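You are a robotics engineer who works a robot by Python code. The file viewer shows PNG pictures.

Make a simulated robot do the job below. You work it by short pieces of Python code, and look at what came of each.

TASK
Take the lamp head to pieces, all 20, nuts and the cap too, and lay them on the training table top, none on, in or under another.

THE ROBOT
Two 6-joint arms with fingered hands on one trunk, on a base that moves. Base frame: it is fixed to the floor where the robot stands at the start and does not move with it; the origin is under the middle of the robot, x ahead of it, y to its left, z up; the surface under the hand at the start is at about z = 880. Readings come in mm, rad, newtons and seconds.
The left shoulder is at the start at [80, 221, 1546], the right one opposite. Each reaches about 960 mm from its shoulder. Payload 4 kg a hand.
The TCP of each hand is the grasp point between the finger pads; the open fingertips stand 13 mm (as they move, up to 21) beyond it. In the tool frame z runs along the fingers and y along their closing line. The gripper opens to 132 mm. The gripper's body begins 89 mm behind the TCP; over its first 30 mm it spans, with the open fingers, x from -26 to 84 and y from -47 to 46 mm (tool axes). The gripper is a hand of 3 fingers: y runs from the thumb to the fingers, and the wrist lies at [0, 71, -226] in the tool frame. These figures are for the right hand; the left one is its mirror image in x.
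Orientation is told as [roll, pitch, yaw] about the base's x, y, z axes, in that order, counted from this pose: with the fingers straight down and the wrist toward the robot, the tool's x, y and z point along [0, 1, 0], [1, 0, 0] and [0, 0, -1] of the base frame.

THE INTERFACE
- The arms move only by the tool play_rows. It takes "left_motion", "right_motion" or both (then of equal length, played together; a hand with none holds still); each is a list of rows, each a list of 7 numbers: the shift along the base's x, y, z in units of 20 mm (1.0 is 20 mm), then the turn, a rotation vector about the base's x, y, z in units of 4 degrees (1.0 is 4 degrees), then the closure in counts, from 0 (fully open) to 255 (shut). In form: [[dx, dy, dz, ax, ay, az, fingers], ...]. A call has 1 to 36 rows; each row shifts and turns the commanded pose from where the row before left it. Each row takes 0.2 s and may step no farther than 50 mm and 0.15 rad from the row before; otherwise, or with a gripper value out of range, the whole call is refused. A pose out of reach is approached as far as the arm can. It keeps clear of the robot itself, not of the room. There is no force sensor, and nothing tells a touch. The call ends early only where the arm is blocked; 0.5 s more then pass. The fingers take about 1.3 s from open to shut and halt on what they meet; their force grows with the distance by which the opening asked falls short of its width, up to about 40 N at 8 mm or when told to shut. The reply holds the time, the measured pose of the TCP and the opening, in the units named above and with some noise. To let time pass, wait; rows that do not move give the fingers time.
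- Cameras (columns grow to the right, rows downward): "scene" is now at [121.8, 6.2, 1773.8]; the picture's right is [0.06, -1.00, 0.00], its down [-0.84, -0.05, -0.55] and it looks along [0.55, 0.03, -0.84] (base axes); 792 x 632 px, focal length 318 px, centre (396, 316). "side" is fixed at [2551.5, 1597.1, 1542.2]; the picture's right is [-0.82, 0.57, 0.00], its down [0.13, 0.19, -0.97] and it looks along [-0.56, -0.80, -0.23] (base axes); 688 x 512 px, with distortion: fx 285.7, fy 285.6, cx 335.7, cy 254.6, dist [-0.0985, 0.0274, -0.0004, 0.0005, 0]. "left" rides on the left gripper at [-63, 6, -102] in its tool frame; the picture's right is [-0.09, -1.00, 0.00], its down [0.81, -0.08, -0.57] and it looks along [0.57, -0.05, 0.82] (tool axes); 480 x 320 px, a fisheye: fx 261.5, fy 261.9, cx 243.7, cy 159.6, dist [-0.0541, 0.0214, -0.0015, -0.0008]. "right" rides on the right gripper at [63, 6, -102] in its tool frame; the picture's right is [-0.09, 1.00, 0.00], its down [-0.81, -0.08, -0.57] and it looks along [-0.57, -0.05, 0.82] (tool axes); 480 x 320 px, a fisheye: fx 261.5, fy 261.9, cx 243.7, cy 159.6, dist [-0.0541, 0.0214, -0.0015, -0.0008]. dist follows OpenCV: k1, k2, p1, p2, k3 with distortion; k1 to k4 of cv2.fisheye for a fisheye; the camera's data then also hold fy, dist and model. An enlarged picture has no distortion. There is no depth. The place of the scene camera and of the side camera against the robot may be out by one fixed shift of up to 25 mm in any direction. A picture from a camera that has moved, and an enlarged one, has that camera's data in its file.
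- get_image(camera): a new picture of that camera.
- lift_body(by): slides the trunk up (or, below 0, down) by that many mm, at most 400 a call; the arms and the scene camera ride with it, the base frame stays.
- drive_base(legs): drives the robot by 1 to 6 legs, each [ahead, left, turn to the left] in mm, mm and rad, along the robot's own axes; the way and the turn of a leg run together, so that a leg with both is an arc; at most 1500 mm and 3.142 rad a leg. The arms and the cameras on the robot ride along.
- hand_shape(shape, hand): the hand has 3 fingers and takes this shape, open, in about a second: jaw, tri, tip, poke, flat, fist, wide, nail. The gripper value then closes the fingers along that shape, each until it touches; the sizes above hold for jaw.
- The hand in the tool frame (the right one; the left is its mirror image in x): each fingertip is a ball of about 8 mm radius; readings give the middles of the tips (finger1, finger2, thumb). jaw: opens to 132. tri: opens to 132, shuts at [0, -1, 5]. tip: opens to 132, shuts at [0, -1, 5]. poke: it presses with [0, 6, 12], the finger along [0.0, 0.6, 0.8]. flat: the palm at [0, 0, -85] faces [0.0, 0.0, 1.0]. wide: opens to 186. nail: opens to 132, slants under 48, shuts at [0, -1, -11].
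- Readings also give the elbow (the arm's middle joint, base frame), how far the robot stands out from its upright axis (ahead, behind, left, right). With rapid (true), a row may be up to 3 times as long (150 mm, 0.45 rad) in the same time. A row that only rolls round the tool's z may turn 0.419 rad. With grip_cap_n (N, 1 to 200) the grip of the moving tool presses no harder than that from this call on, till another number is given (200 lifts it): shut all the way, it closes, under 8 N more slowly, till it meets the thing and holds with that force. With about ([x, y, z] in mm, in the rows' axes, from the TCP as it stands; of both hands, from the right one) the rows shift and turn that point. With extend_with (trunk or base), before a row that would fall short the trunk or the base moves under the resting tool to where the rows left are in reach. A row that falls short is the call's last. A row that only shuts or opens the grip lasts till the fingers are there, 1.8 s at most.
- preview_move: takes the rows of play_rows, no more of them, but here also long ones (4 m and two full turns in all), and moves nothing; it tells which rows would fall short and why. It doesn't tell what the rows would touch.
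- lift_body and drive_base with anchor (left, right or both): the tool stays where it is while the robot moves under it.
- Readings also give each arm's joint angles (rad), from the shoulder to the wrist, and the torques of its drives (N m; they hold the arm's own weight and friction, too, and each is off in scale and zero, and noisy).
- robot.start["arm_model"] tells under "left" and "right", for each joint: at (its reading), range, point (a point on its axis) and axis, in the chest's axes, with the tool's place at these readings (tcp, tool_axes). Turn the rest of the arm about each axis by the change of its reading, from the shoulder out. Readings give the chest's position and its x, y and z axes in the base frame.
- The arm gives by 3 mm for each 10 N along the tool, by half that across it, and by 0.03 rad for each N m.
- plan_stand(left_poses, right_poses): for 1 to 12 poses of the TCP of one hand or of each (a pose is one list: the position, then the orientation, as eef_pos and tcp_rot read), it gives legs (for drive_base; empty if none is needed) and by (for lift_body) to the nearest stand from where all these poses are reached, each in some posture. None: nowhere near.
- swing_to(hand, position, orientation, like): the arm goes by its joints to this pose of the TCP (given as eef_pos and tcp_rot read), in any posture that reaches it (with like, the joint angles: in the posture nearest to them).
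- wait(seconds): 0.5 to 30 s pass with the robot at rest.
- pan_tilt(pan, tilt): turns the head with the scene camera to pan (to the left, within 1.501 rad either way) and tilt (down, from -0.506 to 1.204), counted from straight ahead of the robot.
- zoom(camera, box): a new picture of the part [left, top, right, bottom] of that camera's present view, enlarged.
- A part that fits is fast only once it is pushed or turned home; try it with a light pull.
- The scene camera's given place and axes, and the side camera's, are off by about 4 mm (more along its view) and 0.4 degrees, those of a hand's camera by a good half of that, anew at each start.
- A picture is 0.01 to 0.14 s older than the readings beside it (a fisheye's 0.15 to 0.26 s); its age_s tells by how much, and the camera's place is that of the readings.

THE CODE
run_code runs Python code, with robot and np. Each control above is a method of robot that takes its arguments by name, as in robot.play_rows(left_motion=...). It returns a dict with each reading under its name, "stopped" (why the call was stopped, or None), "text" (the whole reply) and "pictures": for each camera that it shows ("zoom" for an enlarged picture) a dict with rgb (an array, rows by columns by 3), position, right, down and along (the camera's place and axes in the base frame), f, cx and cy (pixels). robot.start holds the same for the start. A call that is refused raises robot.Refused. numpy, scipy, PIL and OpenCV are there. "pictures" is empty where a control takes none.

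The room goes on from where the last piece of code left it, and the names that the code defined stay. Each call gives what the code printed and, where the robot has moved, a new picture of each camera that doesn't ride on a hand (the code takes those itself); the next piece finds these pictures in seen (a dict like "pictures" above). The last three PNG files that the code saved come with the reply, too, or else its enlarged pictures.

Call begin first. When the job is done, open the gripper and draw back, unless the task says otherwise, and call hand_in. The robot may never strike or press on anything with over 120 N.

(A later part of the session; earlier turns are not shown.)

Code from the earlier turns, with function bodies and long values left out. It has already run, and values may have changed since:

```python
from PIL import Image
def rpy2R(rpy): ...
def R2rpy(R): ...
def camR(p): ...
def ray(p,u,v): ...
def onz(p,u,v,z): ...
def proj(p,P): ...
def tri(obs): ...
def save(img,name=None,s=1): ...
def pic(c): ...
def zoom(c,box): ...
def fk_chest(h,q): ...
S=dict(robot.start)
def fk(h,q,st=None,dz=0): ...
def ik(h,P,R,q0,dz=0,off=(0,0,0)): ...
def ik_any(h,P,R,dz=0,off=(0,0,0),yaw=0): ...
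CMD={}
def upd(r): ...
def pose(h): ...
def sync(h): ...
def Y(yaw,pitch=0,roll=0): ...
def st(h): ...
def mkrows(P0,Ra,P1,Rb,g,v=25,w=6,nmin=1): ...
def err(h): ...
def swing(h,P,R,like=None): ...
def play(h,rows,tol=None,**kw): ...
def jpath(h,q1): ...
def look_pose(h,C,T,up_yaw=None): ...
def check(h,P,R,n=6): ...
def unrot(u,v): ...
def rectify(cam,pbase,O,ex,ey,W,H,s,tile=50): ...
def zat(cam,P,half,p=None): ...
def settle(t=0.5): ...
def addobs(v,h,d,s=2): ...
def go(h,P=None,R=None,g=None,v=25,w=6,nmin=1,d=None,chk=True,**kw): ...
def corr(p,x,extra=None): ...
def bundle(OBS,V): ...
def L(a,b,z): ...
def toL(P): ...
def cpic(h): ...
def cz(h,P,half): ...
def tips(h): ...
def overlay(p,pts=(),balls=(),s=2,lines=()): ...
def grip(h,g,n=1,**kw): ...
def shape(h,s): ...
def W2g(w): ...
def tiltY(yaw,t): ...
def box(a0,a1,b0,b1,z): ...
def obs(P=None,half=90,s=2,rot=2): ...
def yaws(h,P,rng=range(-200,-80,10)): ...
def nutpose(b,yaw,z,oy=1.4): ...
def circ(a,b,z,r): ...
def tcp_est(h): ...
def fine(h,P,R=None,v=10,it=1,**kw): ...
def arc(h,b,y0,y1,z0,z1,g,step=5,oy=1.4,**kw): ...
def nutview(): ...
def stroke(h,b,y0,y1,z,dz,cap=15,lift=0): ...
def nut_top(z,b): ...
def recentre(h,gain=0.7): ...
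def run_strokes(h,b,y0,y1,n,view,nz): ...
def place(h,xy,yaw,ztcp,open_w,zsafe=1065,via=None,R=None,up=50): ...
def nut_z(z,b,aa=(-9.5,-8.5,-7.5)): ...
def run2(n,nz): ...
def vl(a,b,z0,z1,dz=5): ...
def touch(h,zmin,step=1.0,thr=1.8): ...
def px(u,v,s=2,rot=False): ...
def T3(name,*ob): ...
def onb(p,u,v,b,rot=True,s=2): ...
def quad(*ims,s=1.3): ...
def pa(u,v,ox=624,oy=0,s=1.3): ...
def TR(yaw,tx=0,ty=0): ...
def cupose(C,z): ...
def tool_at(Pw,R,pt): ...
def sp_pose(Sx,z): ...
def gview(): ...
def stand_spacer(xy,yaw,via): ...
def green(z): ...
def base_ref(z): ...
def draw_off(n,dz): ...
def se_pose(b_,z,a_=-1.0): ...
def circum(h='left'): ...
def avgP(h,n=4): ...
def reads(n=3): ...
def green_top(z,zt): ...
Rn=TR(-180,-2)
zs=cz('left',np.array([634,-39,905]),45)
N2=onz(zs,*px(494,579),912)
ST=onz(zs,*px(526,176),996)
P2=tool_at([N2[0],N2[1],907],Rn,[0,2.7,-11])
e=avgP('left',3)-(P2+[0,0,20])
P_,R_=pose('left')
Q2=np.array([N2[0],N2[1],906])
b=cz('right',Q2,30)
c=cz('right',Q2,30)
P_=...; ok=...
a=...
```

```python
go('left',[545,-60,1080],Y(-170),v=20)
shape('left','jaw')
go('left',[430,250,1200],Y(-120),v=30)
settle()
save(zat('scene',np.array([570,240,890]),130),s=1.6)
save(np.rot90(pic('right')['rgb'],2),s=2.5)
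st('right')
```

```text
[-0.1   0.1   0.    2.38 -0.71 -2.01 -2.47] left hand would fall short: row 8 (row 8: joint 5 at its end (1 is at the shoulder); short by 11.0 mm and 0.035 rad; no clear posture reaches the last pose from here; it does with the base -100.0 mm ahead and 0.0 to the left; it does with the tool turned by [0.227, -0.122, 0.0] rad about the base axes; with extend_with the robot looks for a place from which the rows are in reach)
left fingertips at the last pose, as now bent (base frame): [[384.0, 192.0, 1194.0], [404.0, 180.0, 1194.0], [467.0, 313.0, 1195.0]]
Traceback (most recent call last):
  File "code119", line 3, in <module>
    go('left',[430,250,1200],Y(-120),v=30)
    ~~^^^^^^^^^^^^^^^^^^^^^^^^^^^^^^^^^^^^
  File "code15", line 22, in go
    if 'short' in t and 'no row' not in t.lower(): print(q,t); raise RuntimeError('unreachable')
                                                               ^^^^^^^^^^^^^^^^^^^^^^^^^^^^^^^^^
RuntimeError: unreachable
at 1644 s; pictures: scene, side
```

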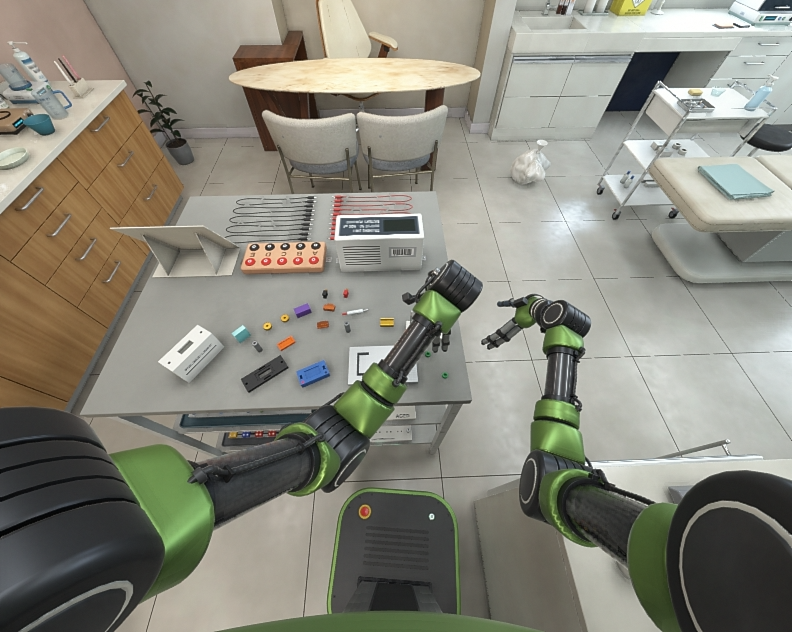

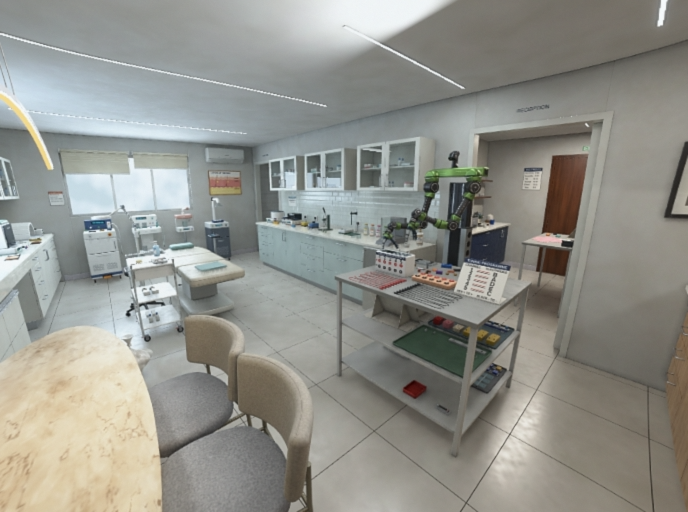

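```python
ims=[]
for P_,y_ in [([560,60,1080],-150),([600,230,1080],-130),([540,400,1090],-110)]:
    go('left',P_,Y(y_),v=30); settle(); ims.append(pic('left')['rgb'])
save(np.vstack(ims),s=1.8)
save(np.rot90(pic('right')['rgb'],2),s=2.5)
st('right'); st('left')
```

```text
right pos [ 616.4 -244.6  979.5] rpy [-32.83  -0.17 159.97] w 132.0 q [ 0.26  0.16  0.    1.5   0.47 -0.9  -2.99] t 1651.4
left pos [ 541.   400.4 1088.3] rpy [   0.34   -0.11 -110.12] w 132.0 q [ 0.26  0.24  0.    1.82 -0.55 -1.6  -2.33] t 1651.4
at 1651 s; pictures: scene, side, v154.png, v155.png
```

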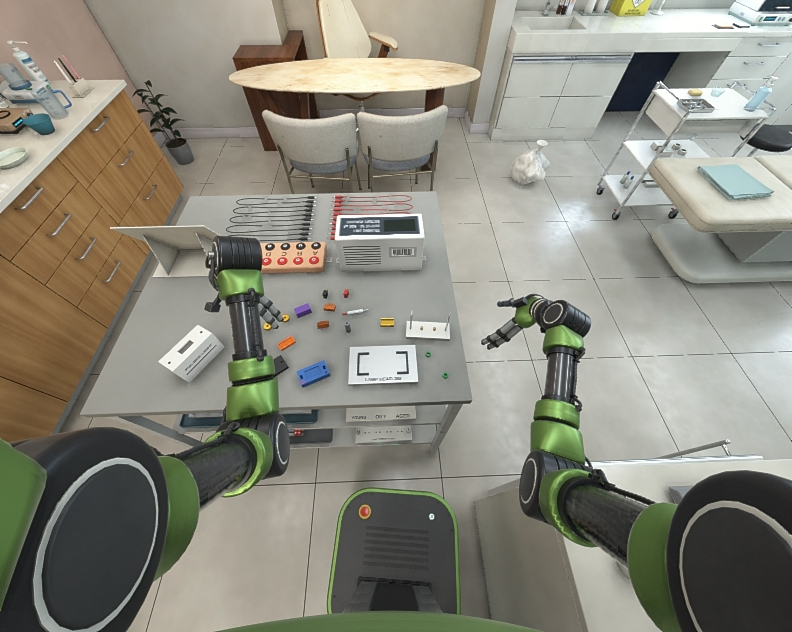

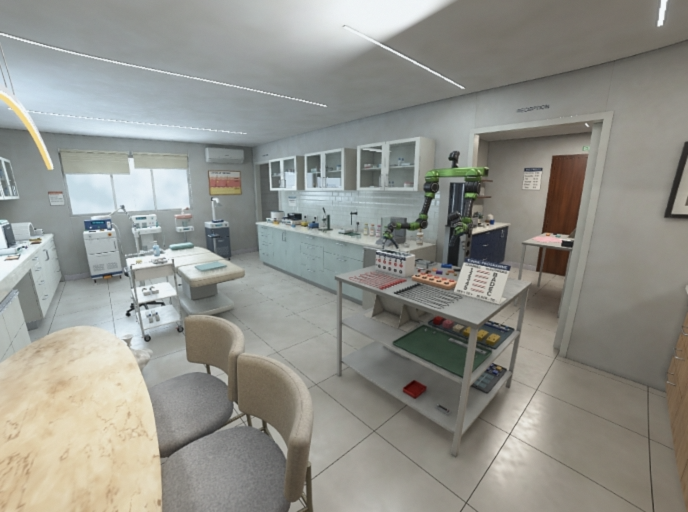

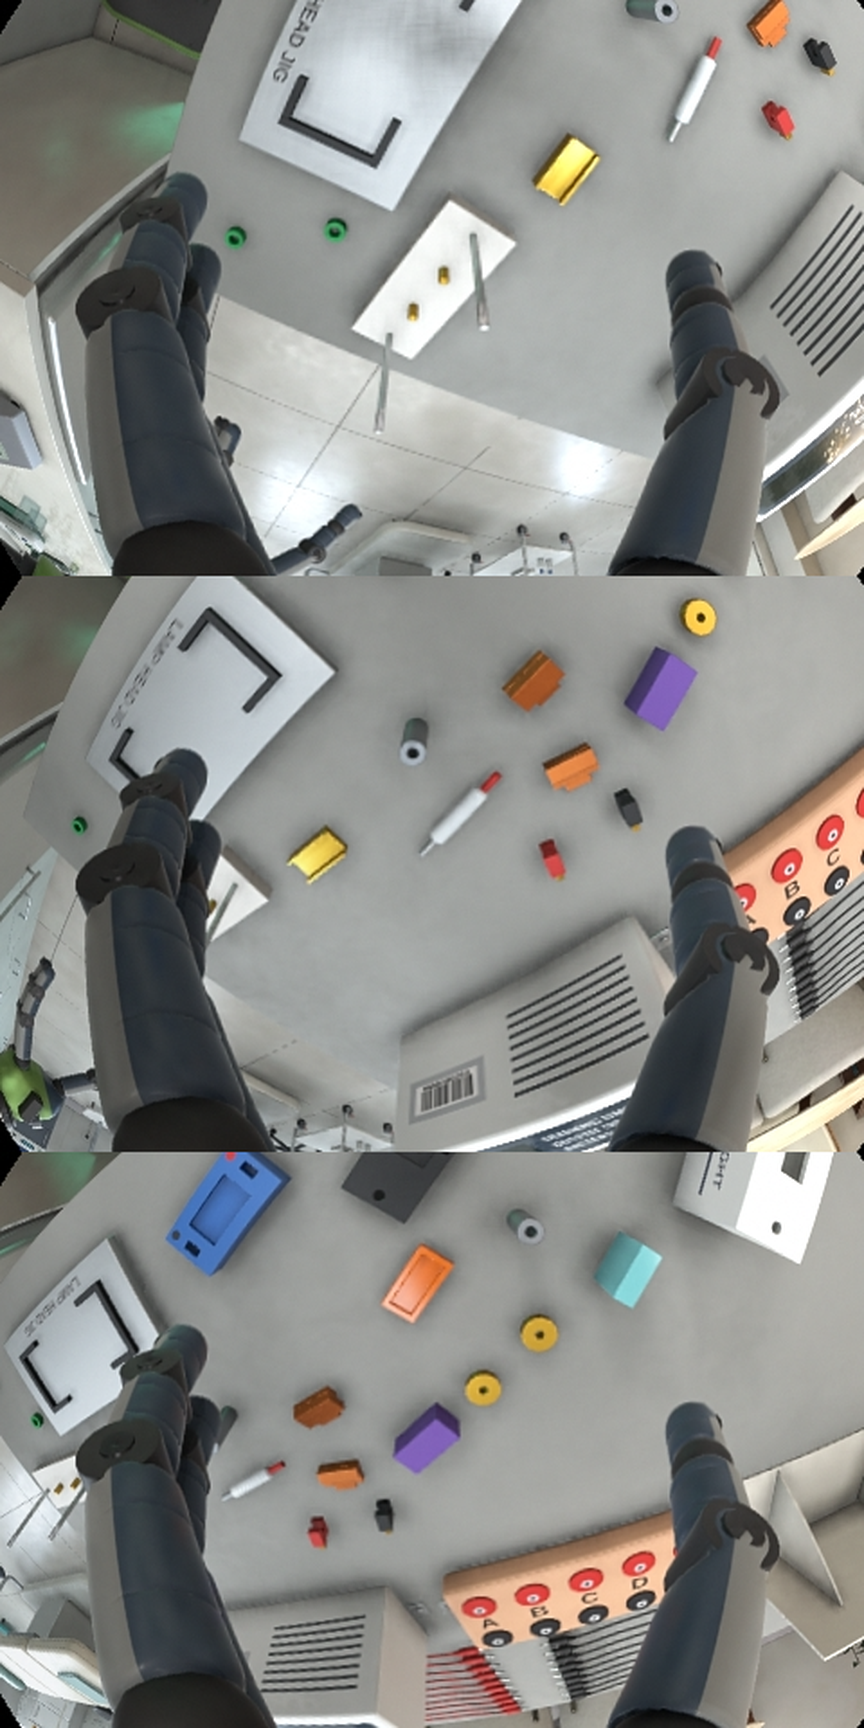

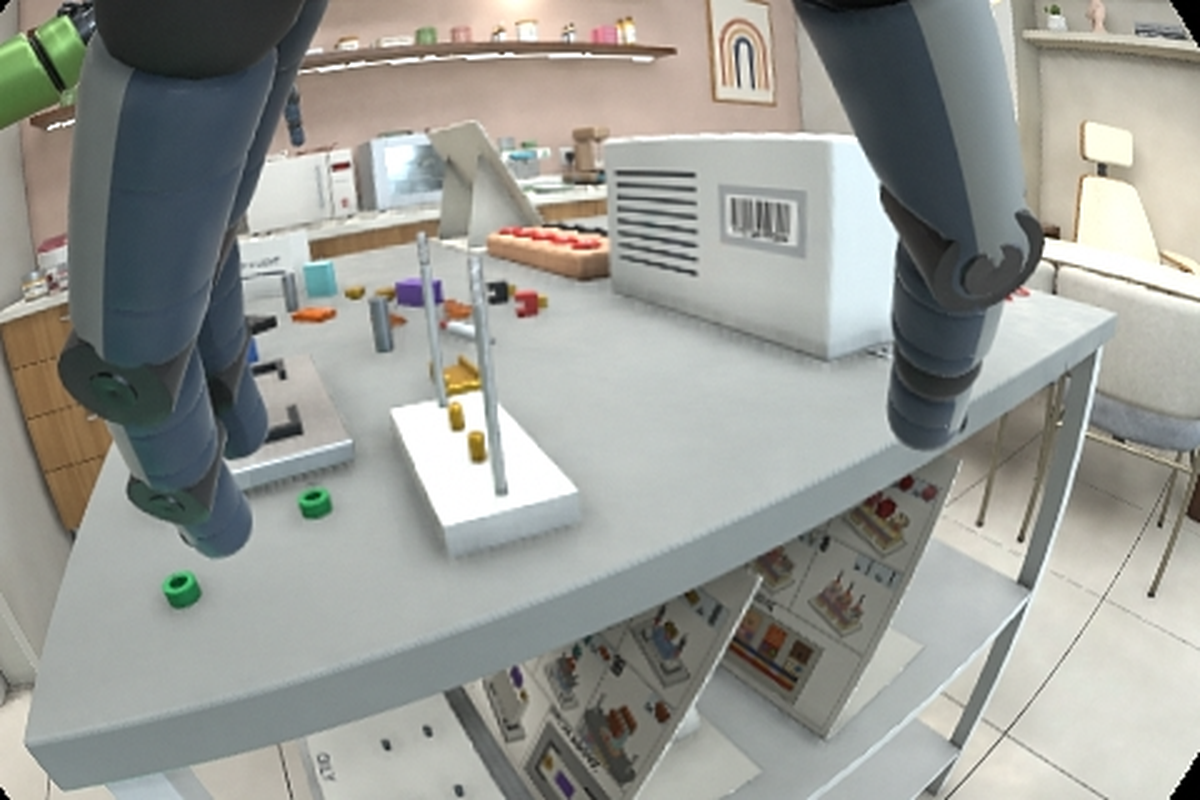

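```python
import glob,os,re
fs=sorted(glob.glob('v*.png'),key=lambda f:int(re.findall(r'\d+',f)[0])); print(len(fs),os.getcwd(),[f for f in glob.glob('*.png') if f not in fs])
from PIL import ImageDraw
if fs:
    W=160; n=len(fs[:120]); sheet=Image.new('RGB',(W*12,W*((n+11)//12)))
    for i,f in enumerate(fs[:120]):
        im=Image.open(f).convert('RGB'); im.thumbnail((W,W)); sheet.paste(im,((i%12)*W,(i//12)*W)); ImageDraw.Draw(sheet).text(((i%12)*W+2,(i//12)*W+2),f,fill=(255,0,0))
    sheet.save('sheet.png')
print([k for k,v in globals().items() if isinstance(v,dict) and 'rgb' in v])
```

```text
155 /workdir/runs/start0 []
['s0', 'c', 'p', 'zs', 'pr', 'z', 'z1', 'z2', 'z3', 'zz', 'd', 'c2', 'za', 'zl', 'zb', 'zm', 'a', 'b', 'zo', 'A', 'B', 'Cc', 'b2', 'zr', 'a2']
at 1651 s; pictures: sheet.png
```

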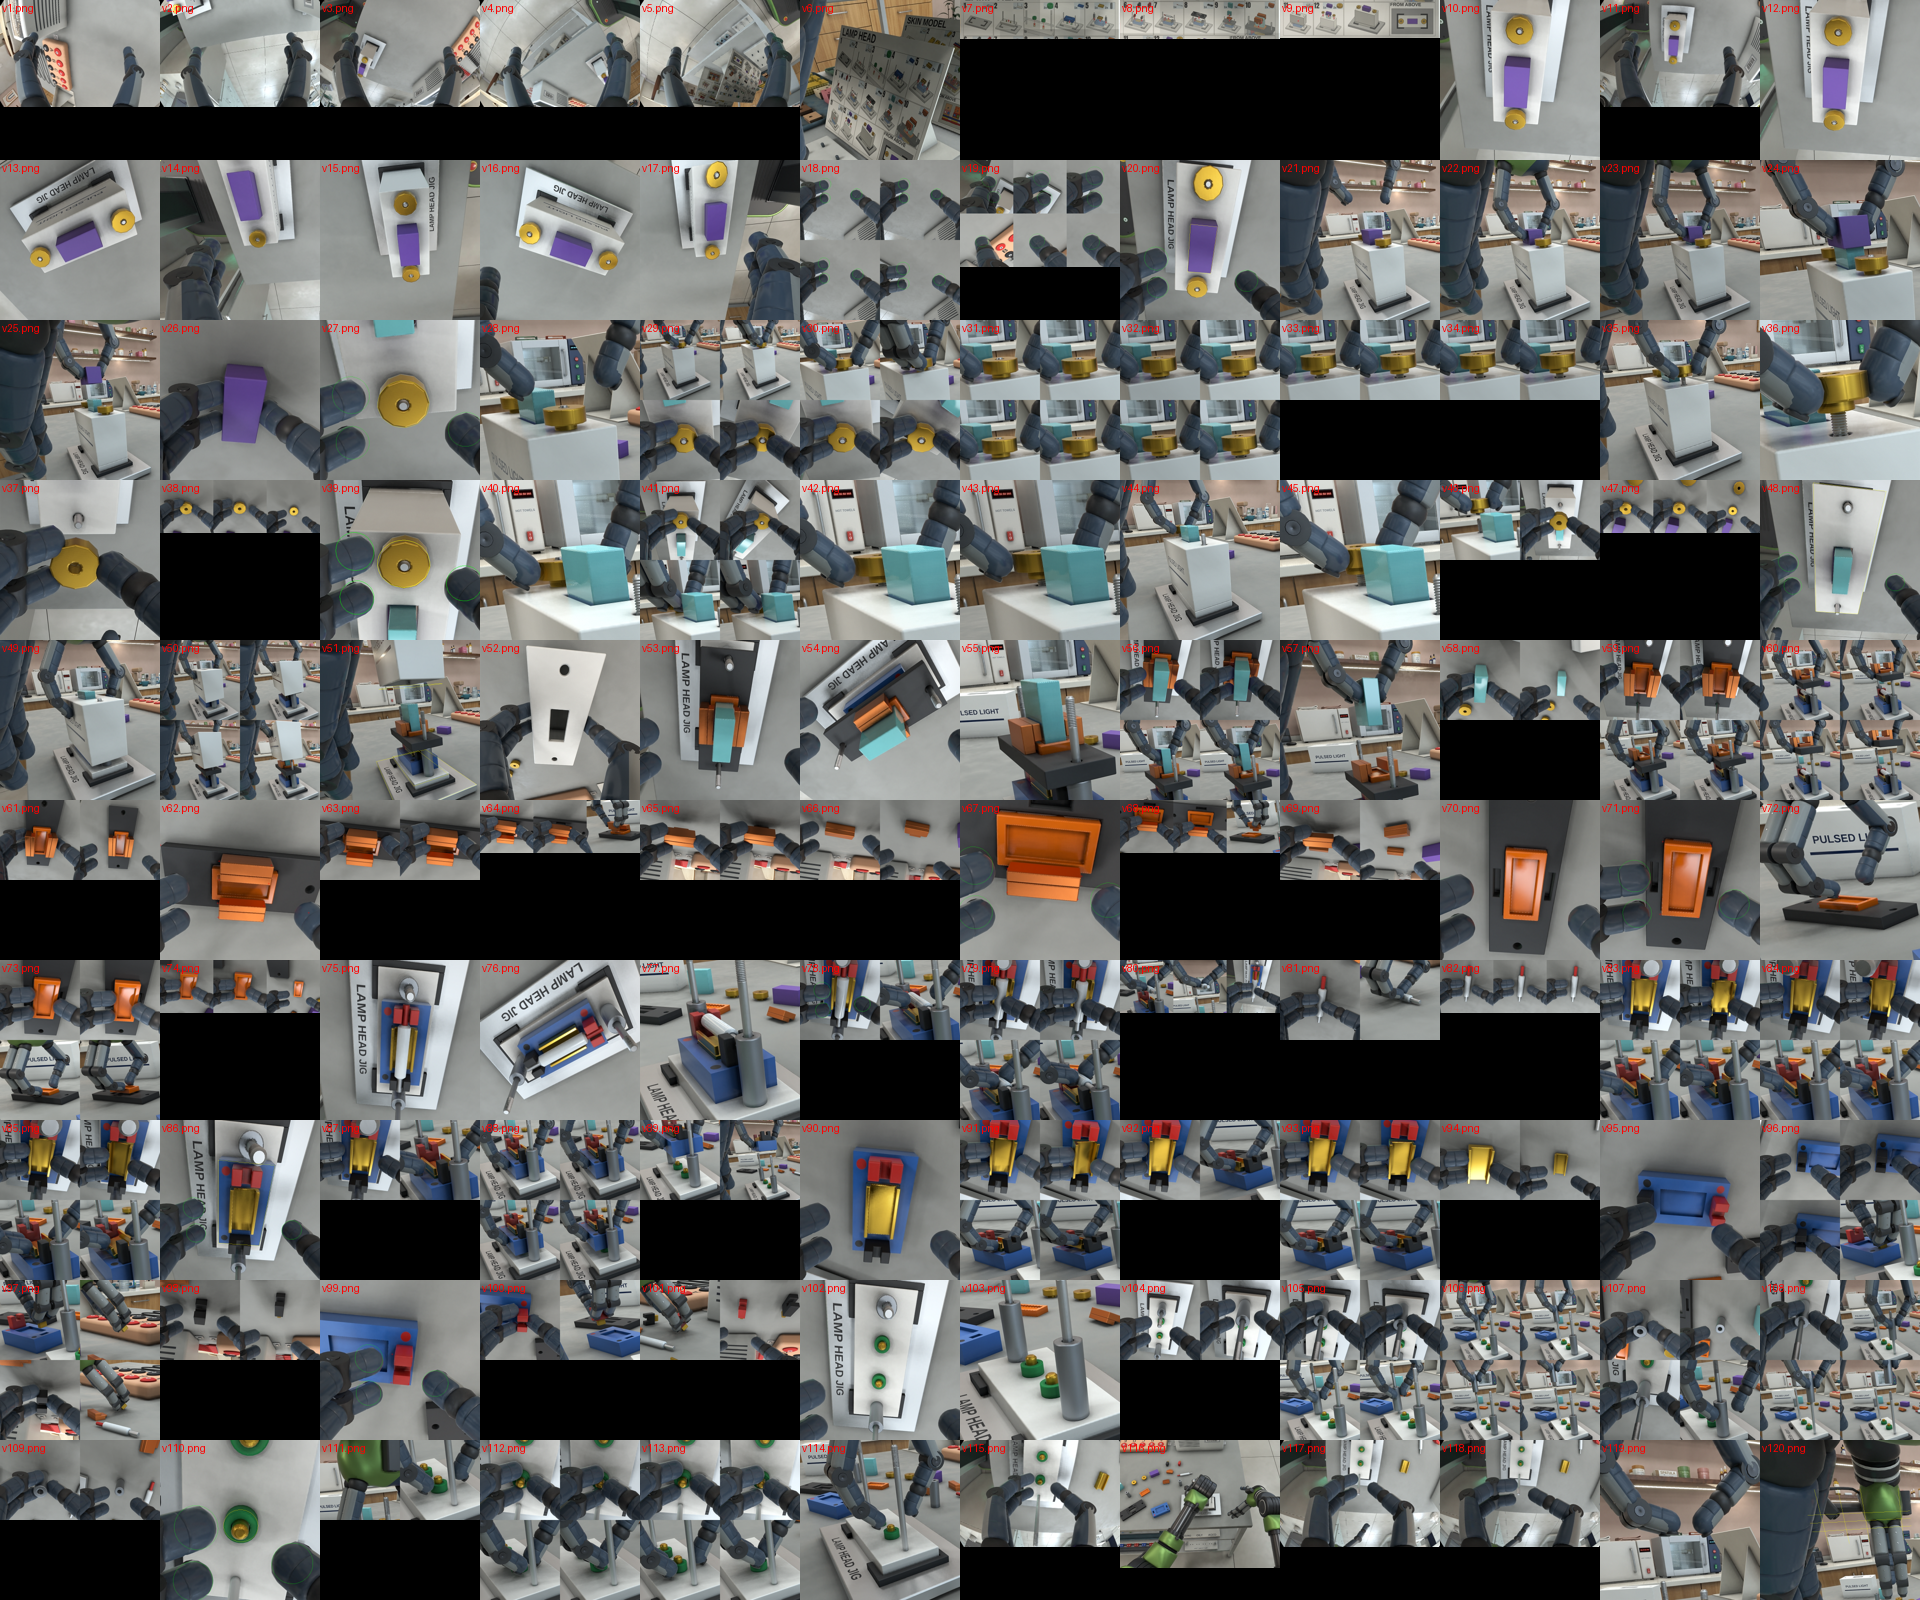

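```python
ims=[np.array(Image.open(f'v{i}.png').convert('RGB')) for i in (7,8,9)]
print([i.shape for i in ims])
save(np.vstack(ims))
```

```text
[(472, 1955, 3), (472, 1955, 3), (459, 1955, 3)]
at 1651 s; pictures: v156.png
```

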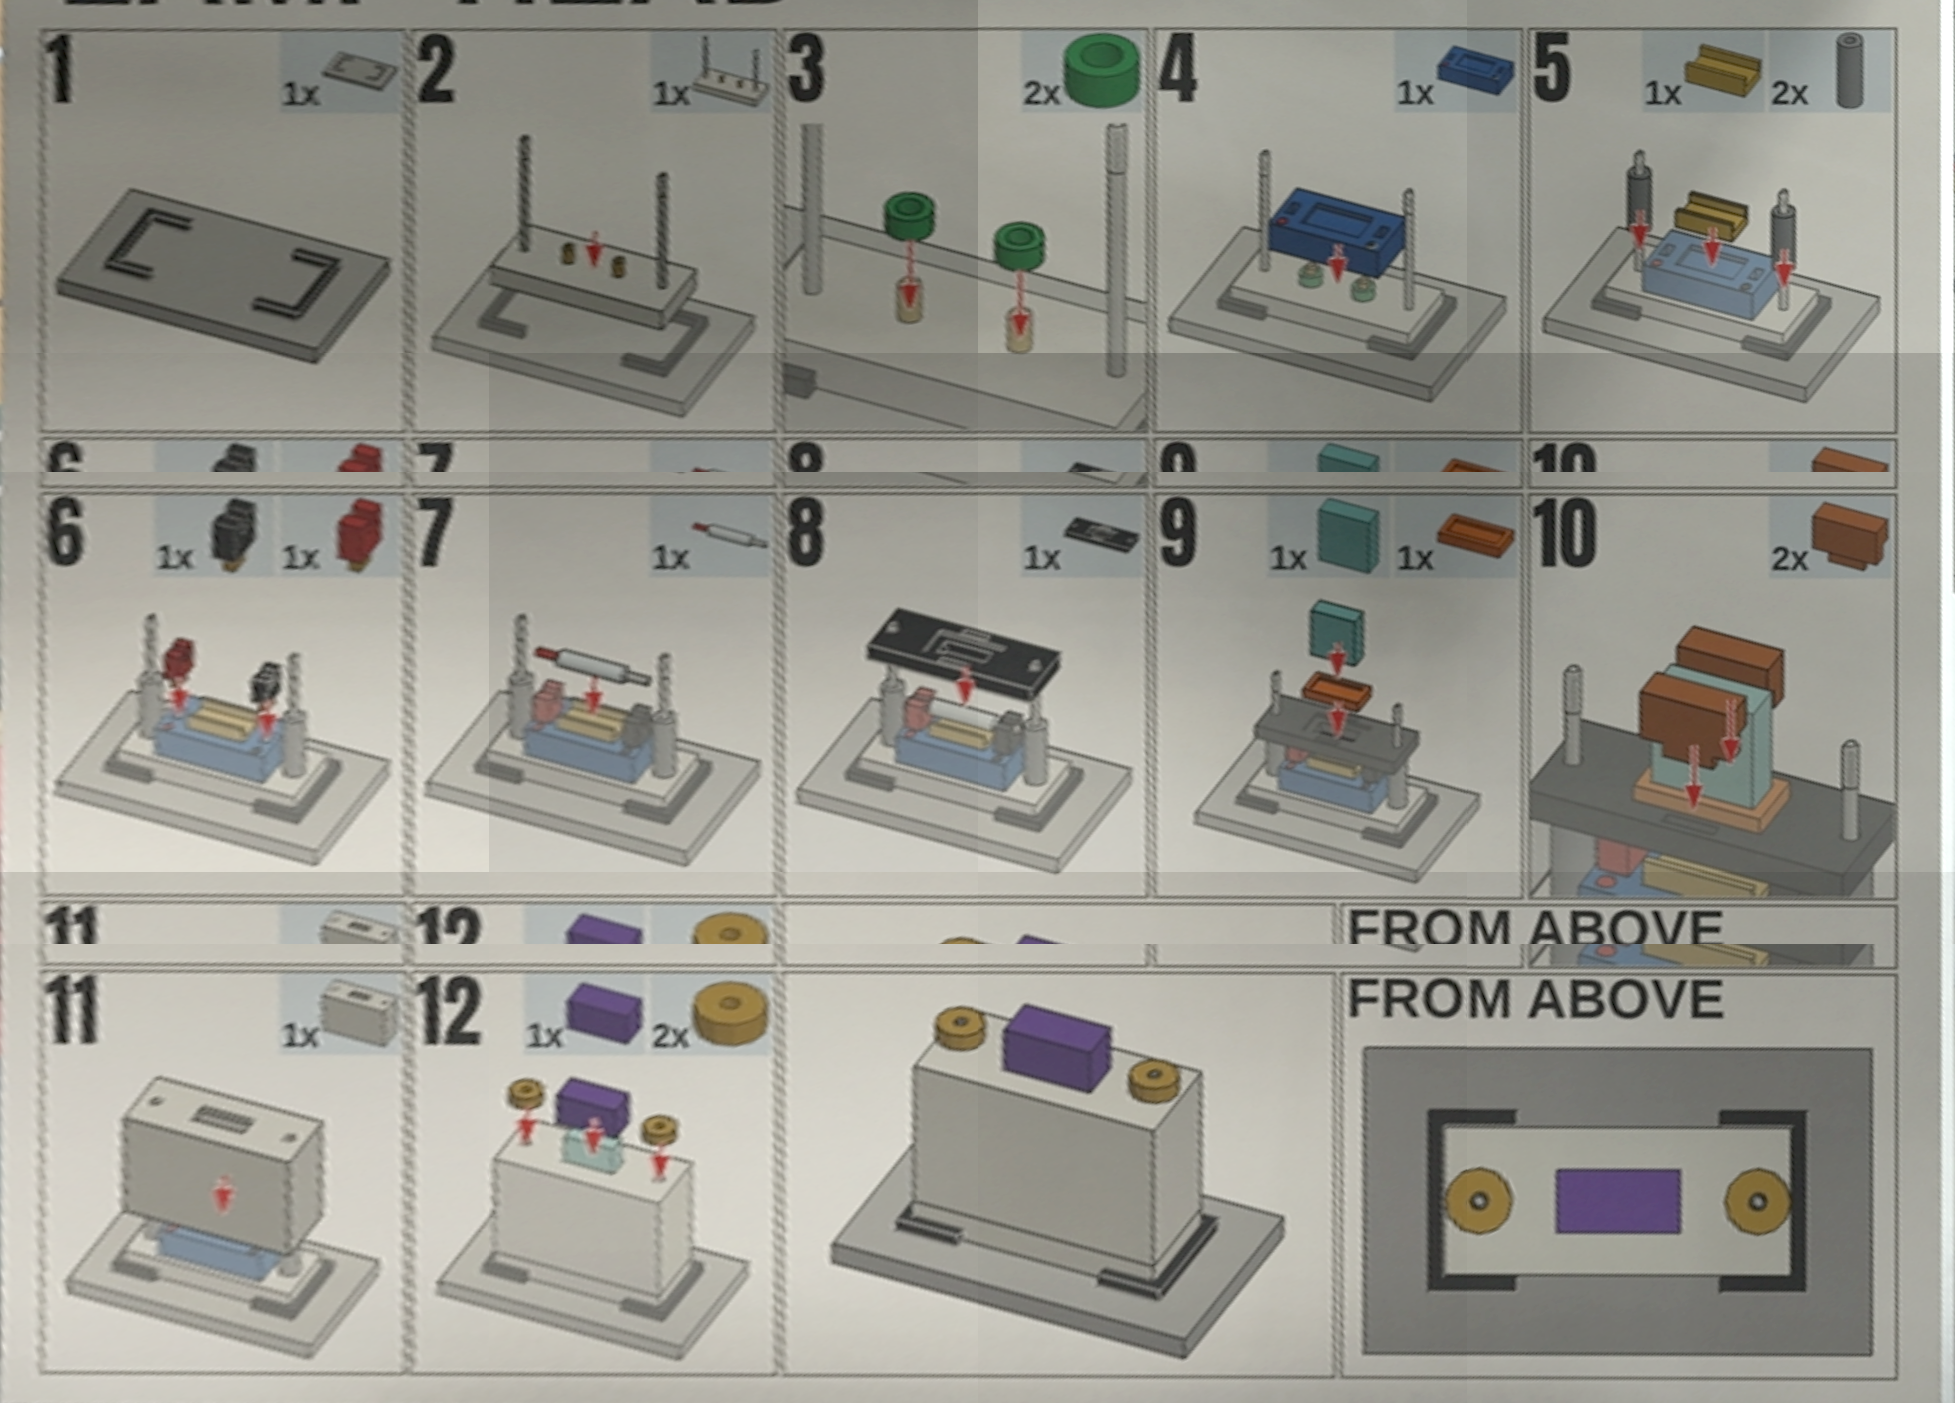

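```python
go('right',[625,-260,1060],v=20)
try:
    go('right',[560,-320,1130],tiltY(150,-10),v=25)
except RuntimeError as e: print('right stays',e)
for P_,y_ in [([300,640,1130],-70),([350,620,1120],-80),([420,600,1120],-90)]:
    ok,q=check('left',np.array(P_,float),Y(y_),6); print(P_,ok,q)
    if ok and abs(q[5])<1.95: go('left',P_,Y(y_),v=25); break
settle(2)
st('left'); st('right')
save(zat('scene',np.array([570,260,890]),150),s=1.8)
save(zat('scene',np.array([600,40,890]),70),s=1.3)
save(zat('scene',np.array([570,420,890]),80),s=1.3)
```

```text
[300, 640, 1130] True [ 0.96  0.25  0.    1.94 -0.56 -1.71 -2.4 ]
left pos [ 301.5  639.3 1130.7] rpy [  0.23   0.11 -69.9 ] w 132.0 q [ 0.97  0.24  0.    1.95 -0.56 -1.71 -2.4 ] t 1660.6
right pos [ 564.7 -317.3 1131.3] rpy [-10.08   0.   150.  ] w 132.0 q [ 0.24  0.2   0.    2.   -0.05 -1.48 -2.81] t 1660.6
at 1661 s; pictures: scene, side, v157.png, v158.png, v159.png
```

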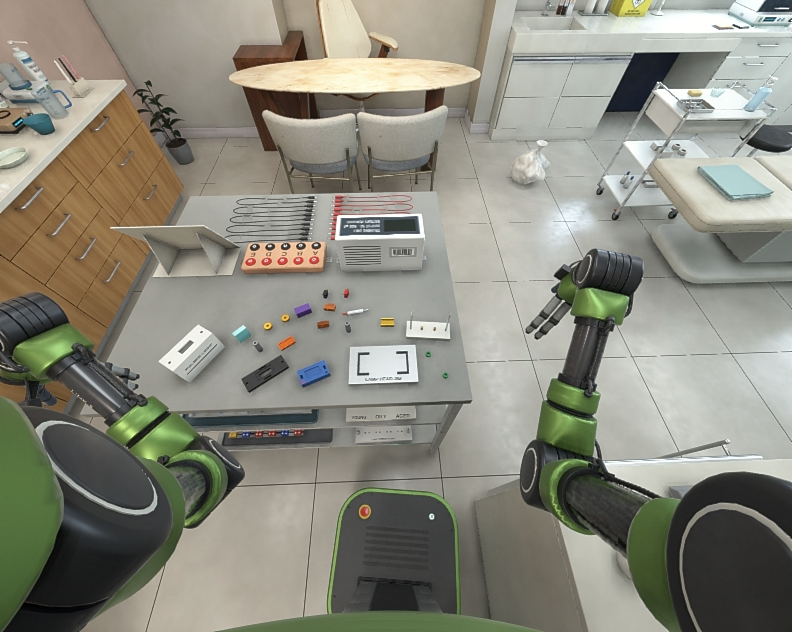

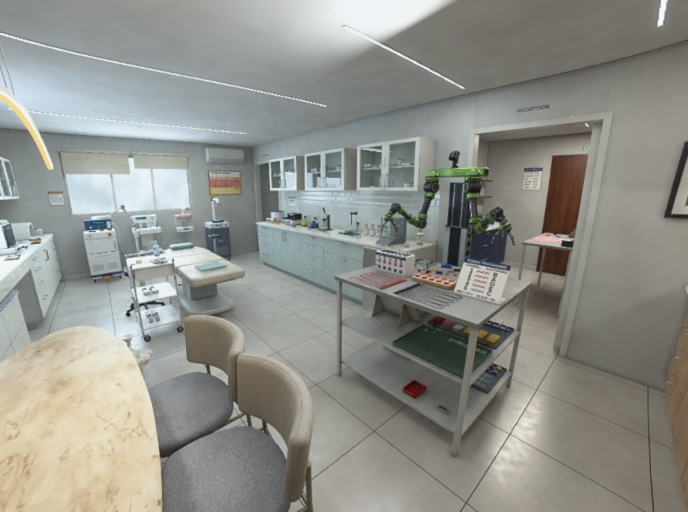

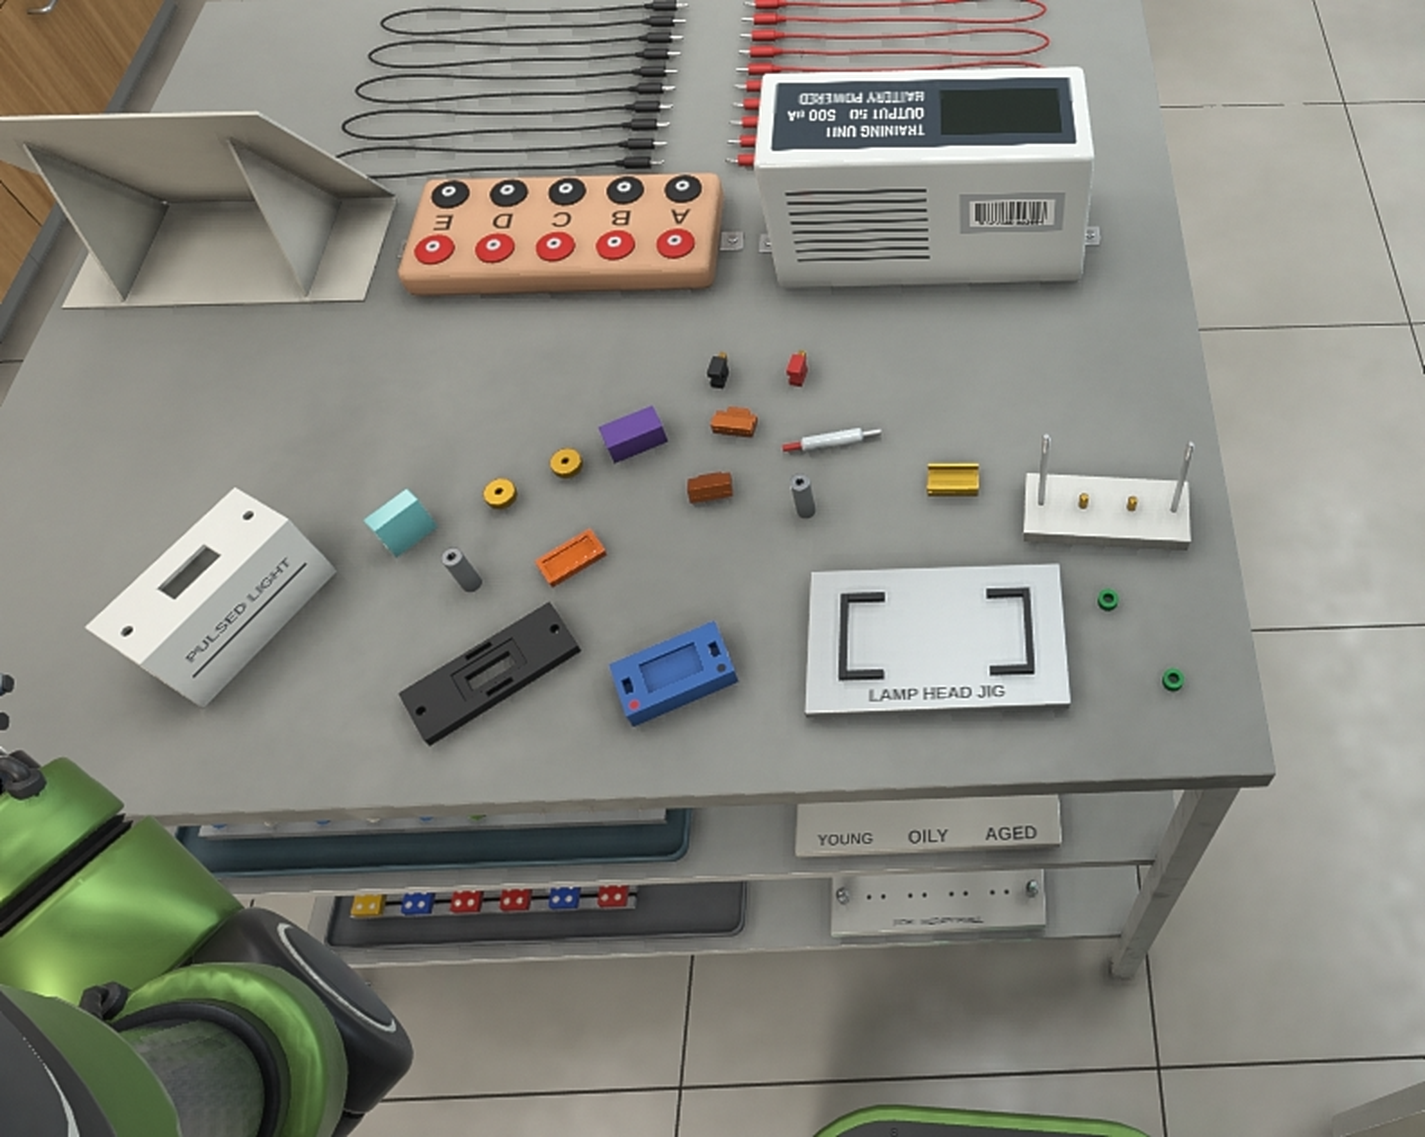

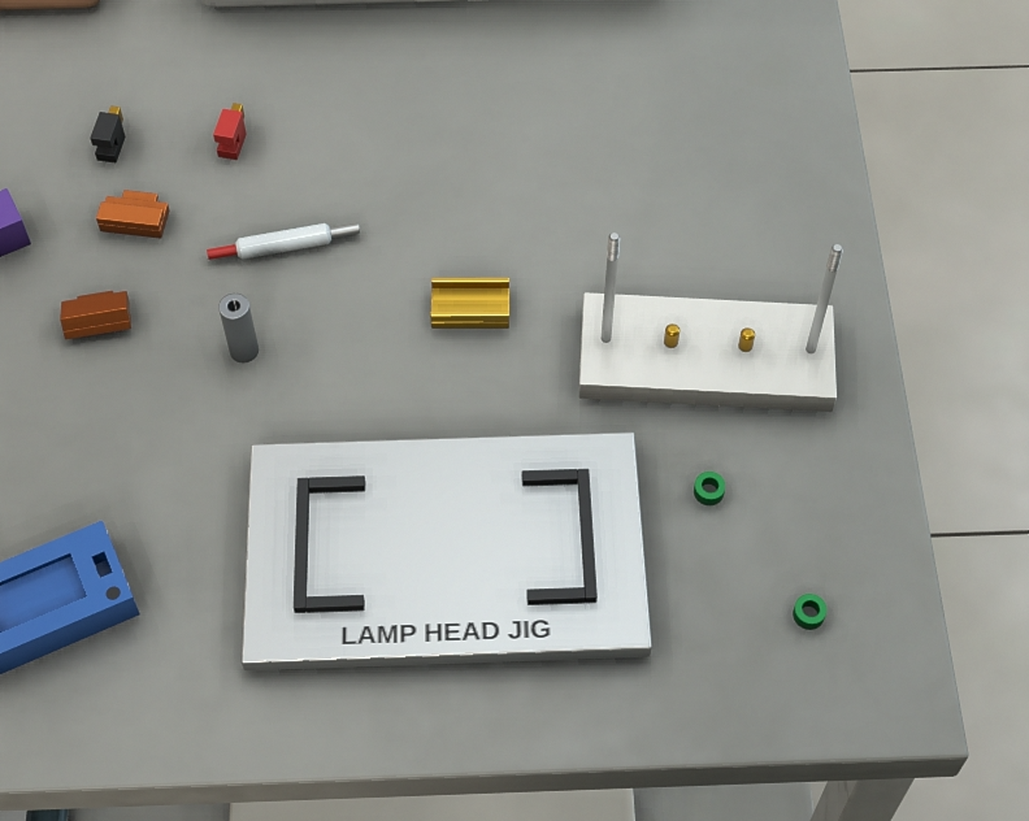

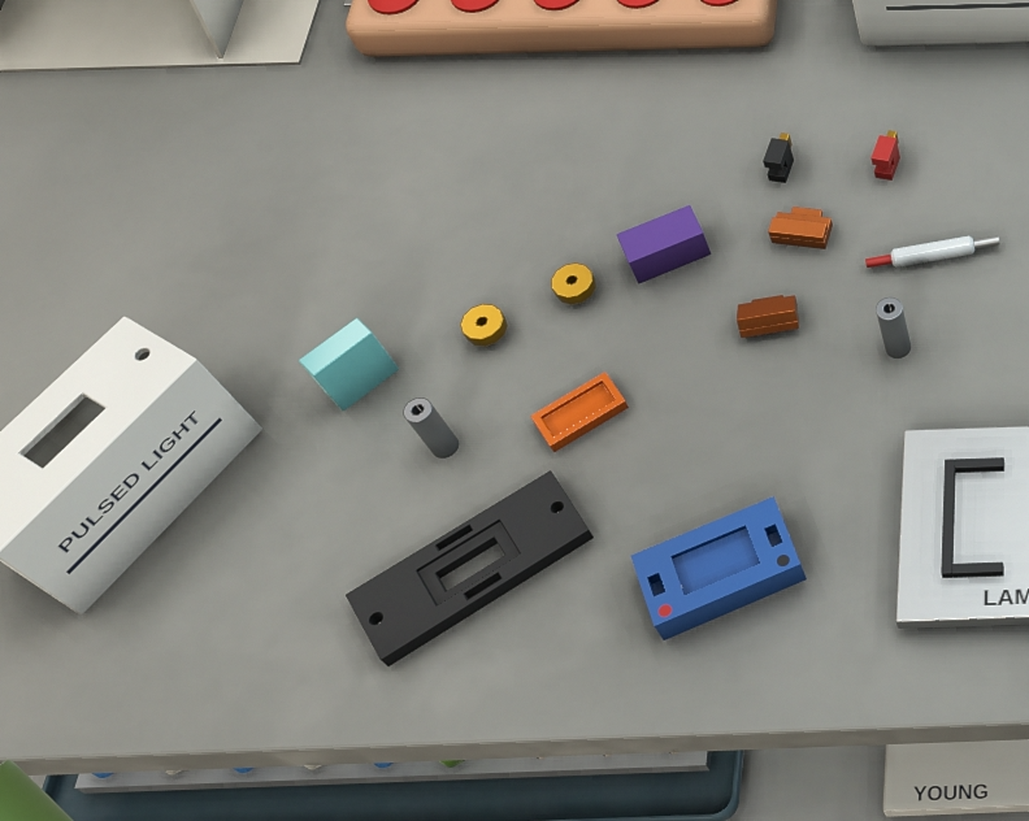

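Request:
hand_in()

```text
Handed in.
```

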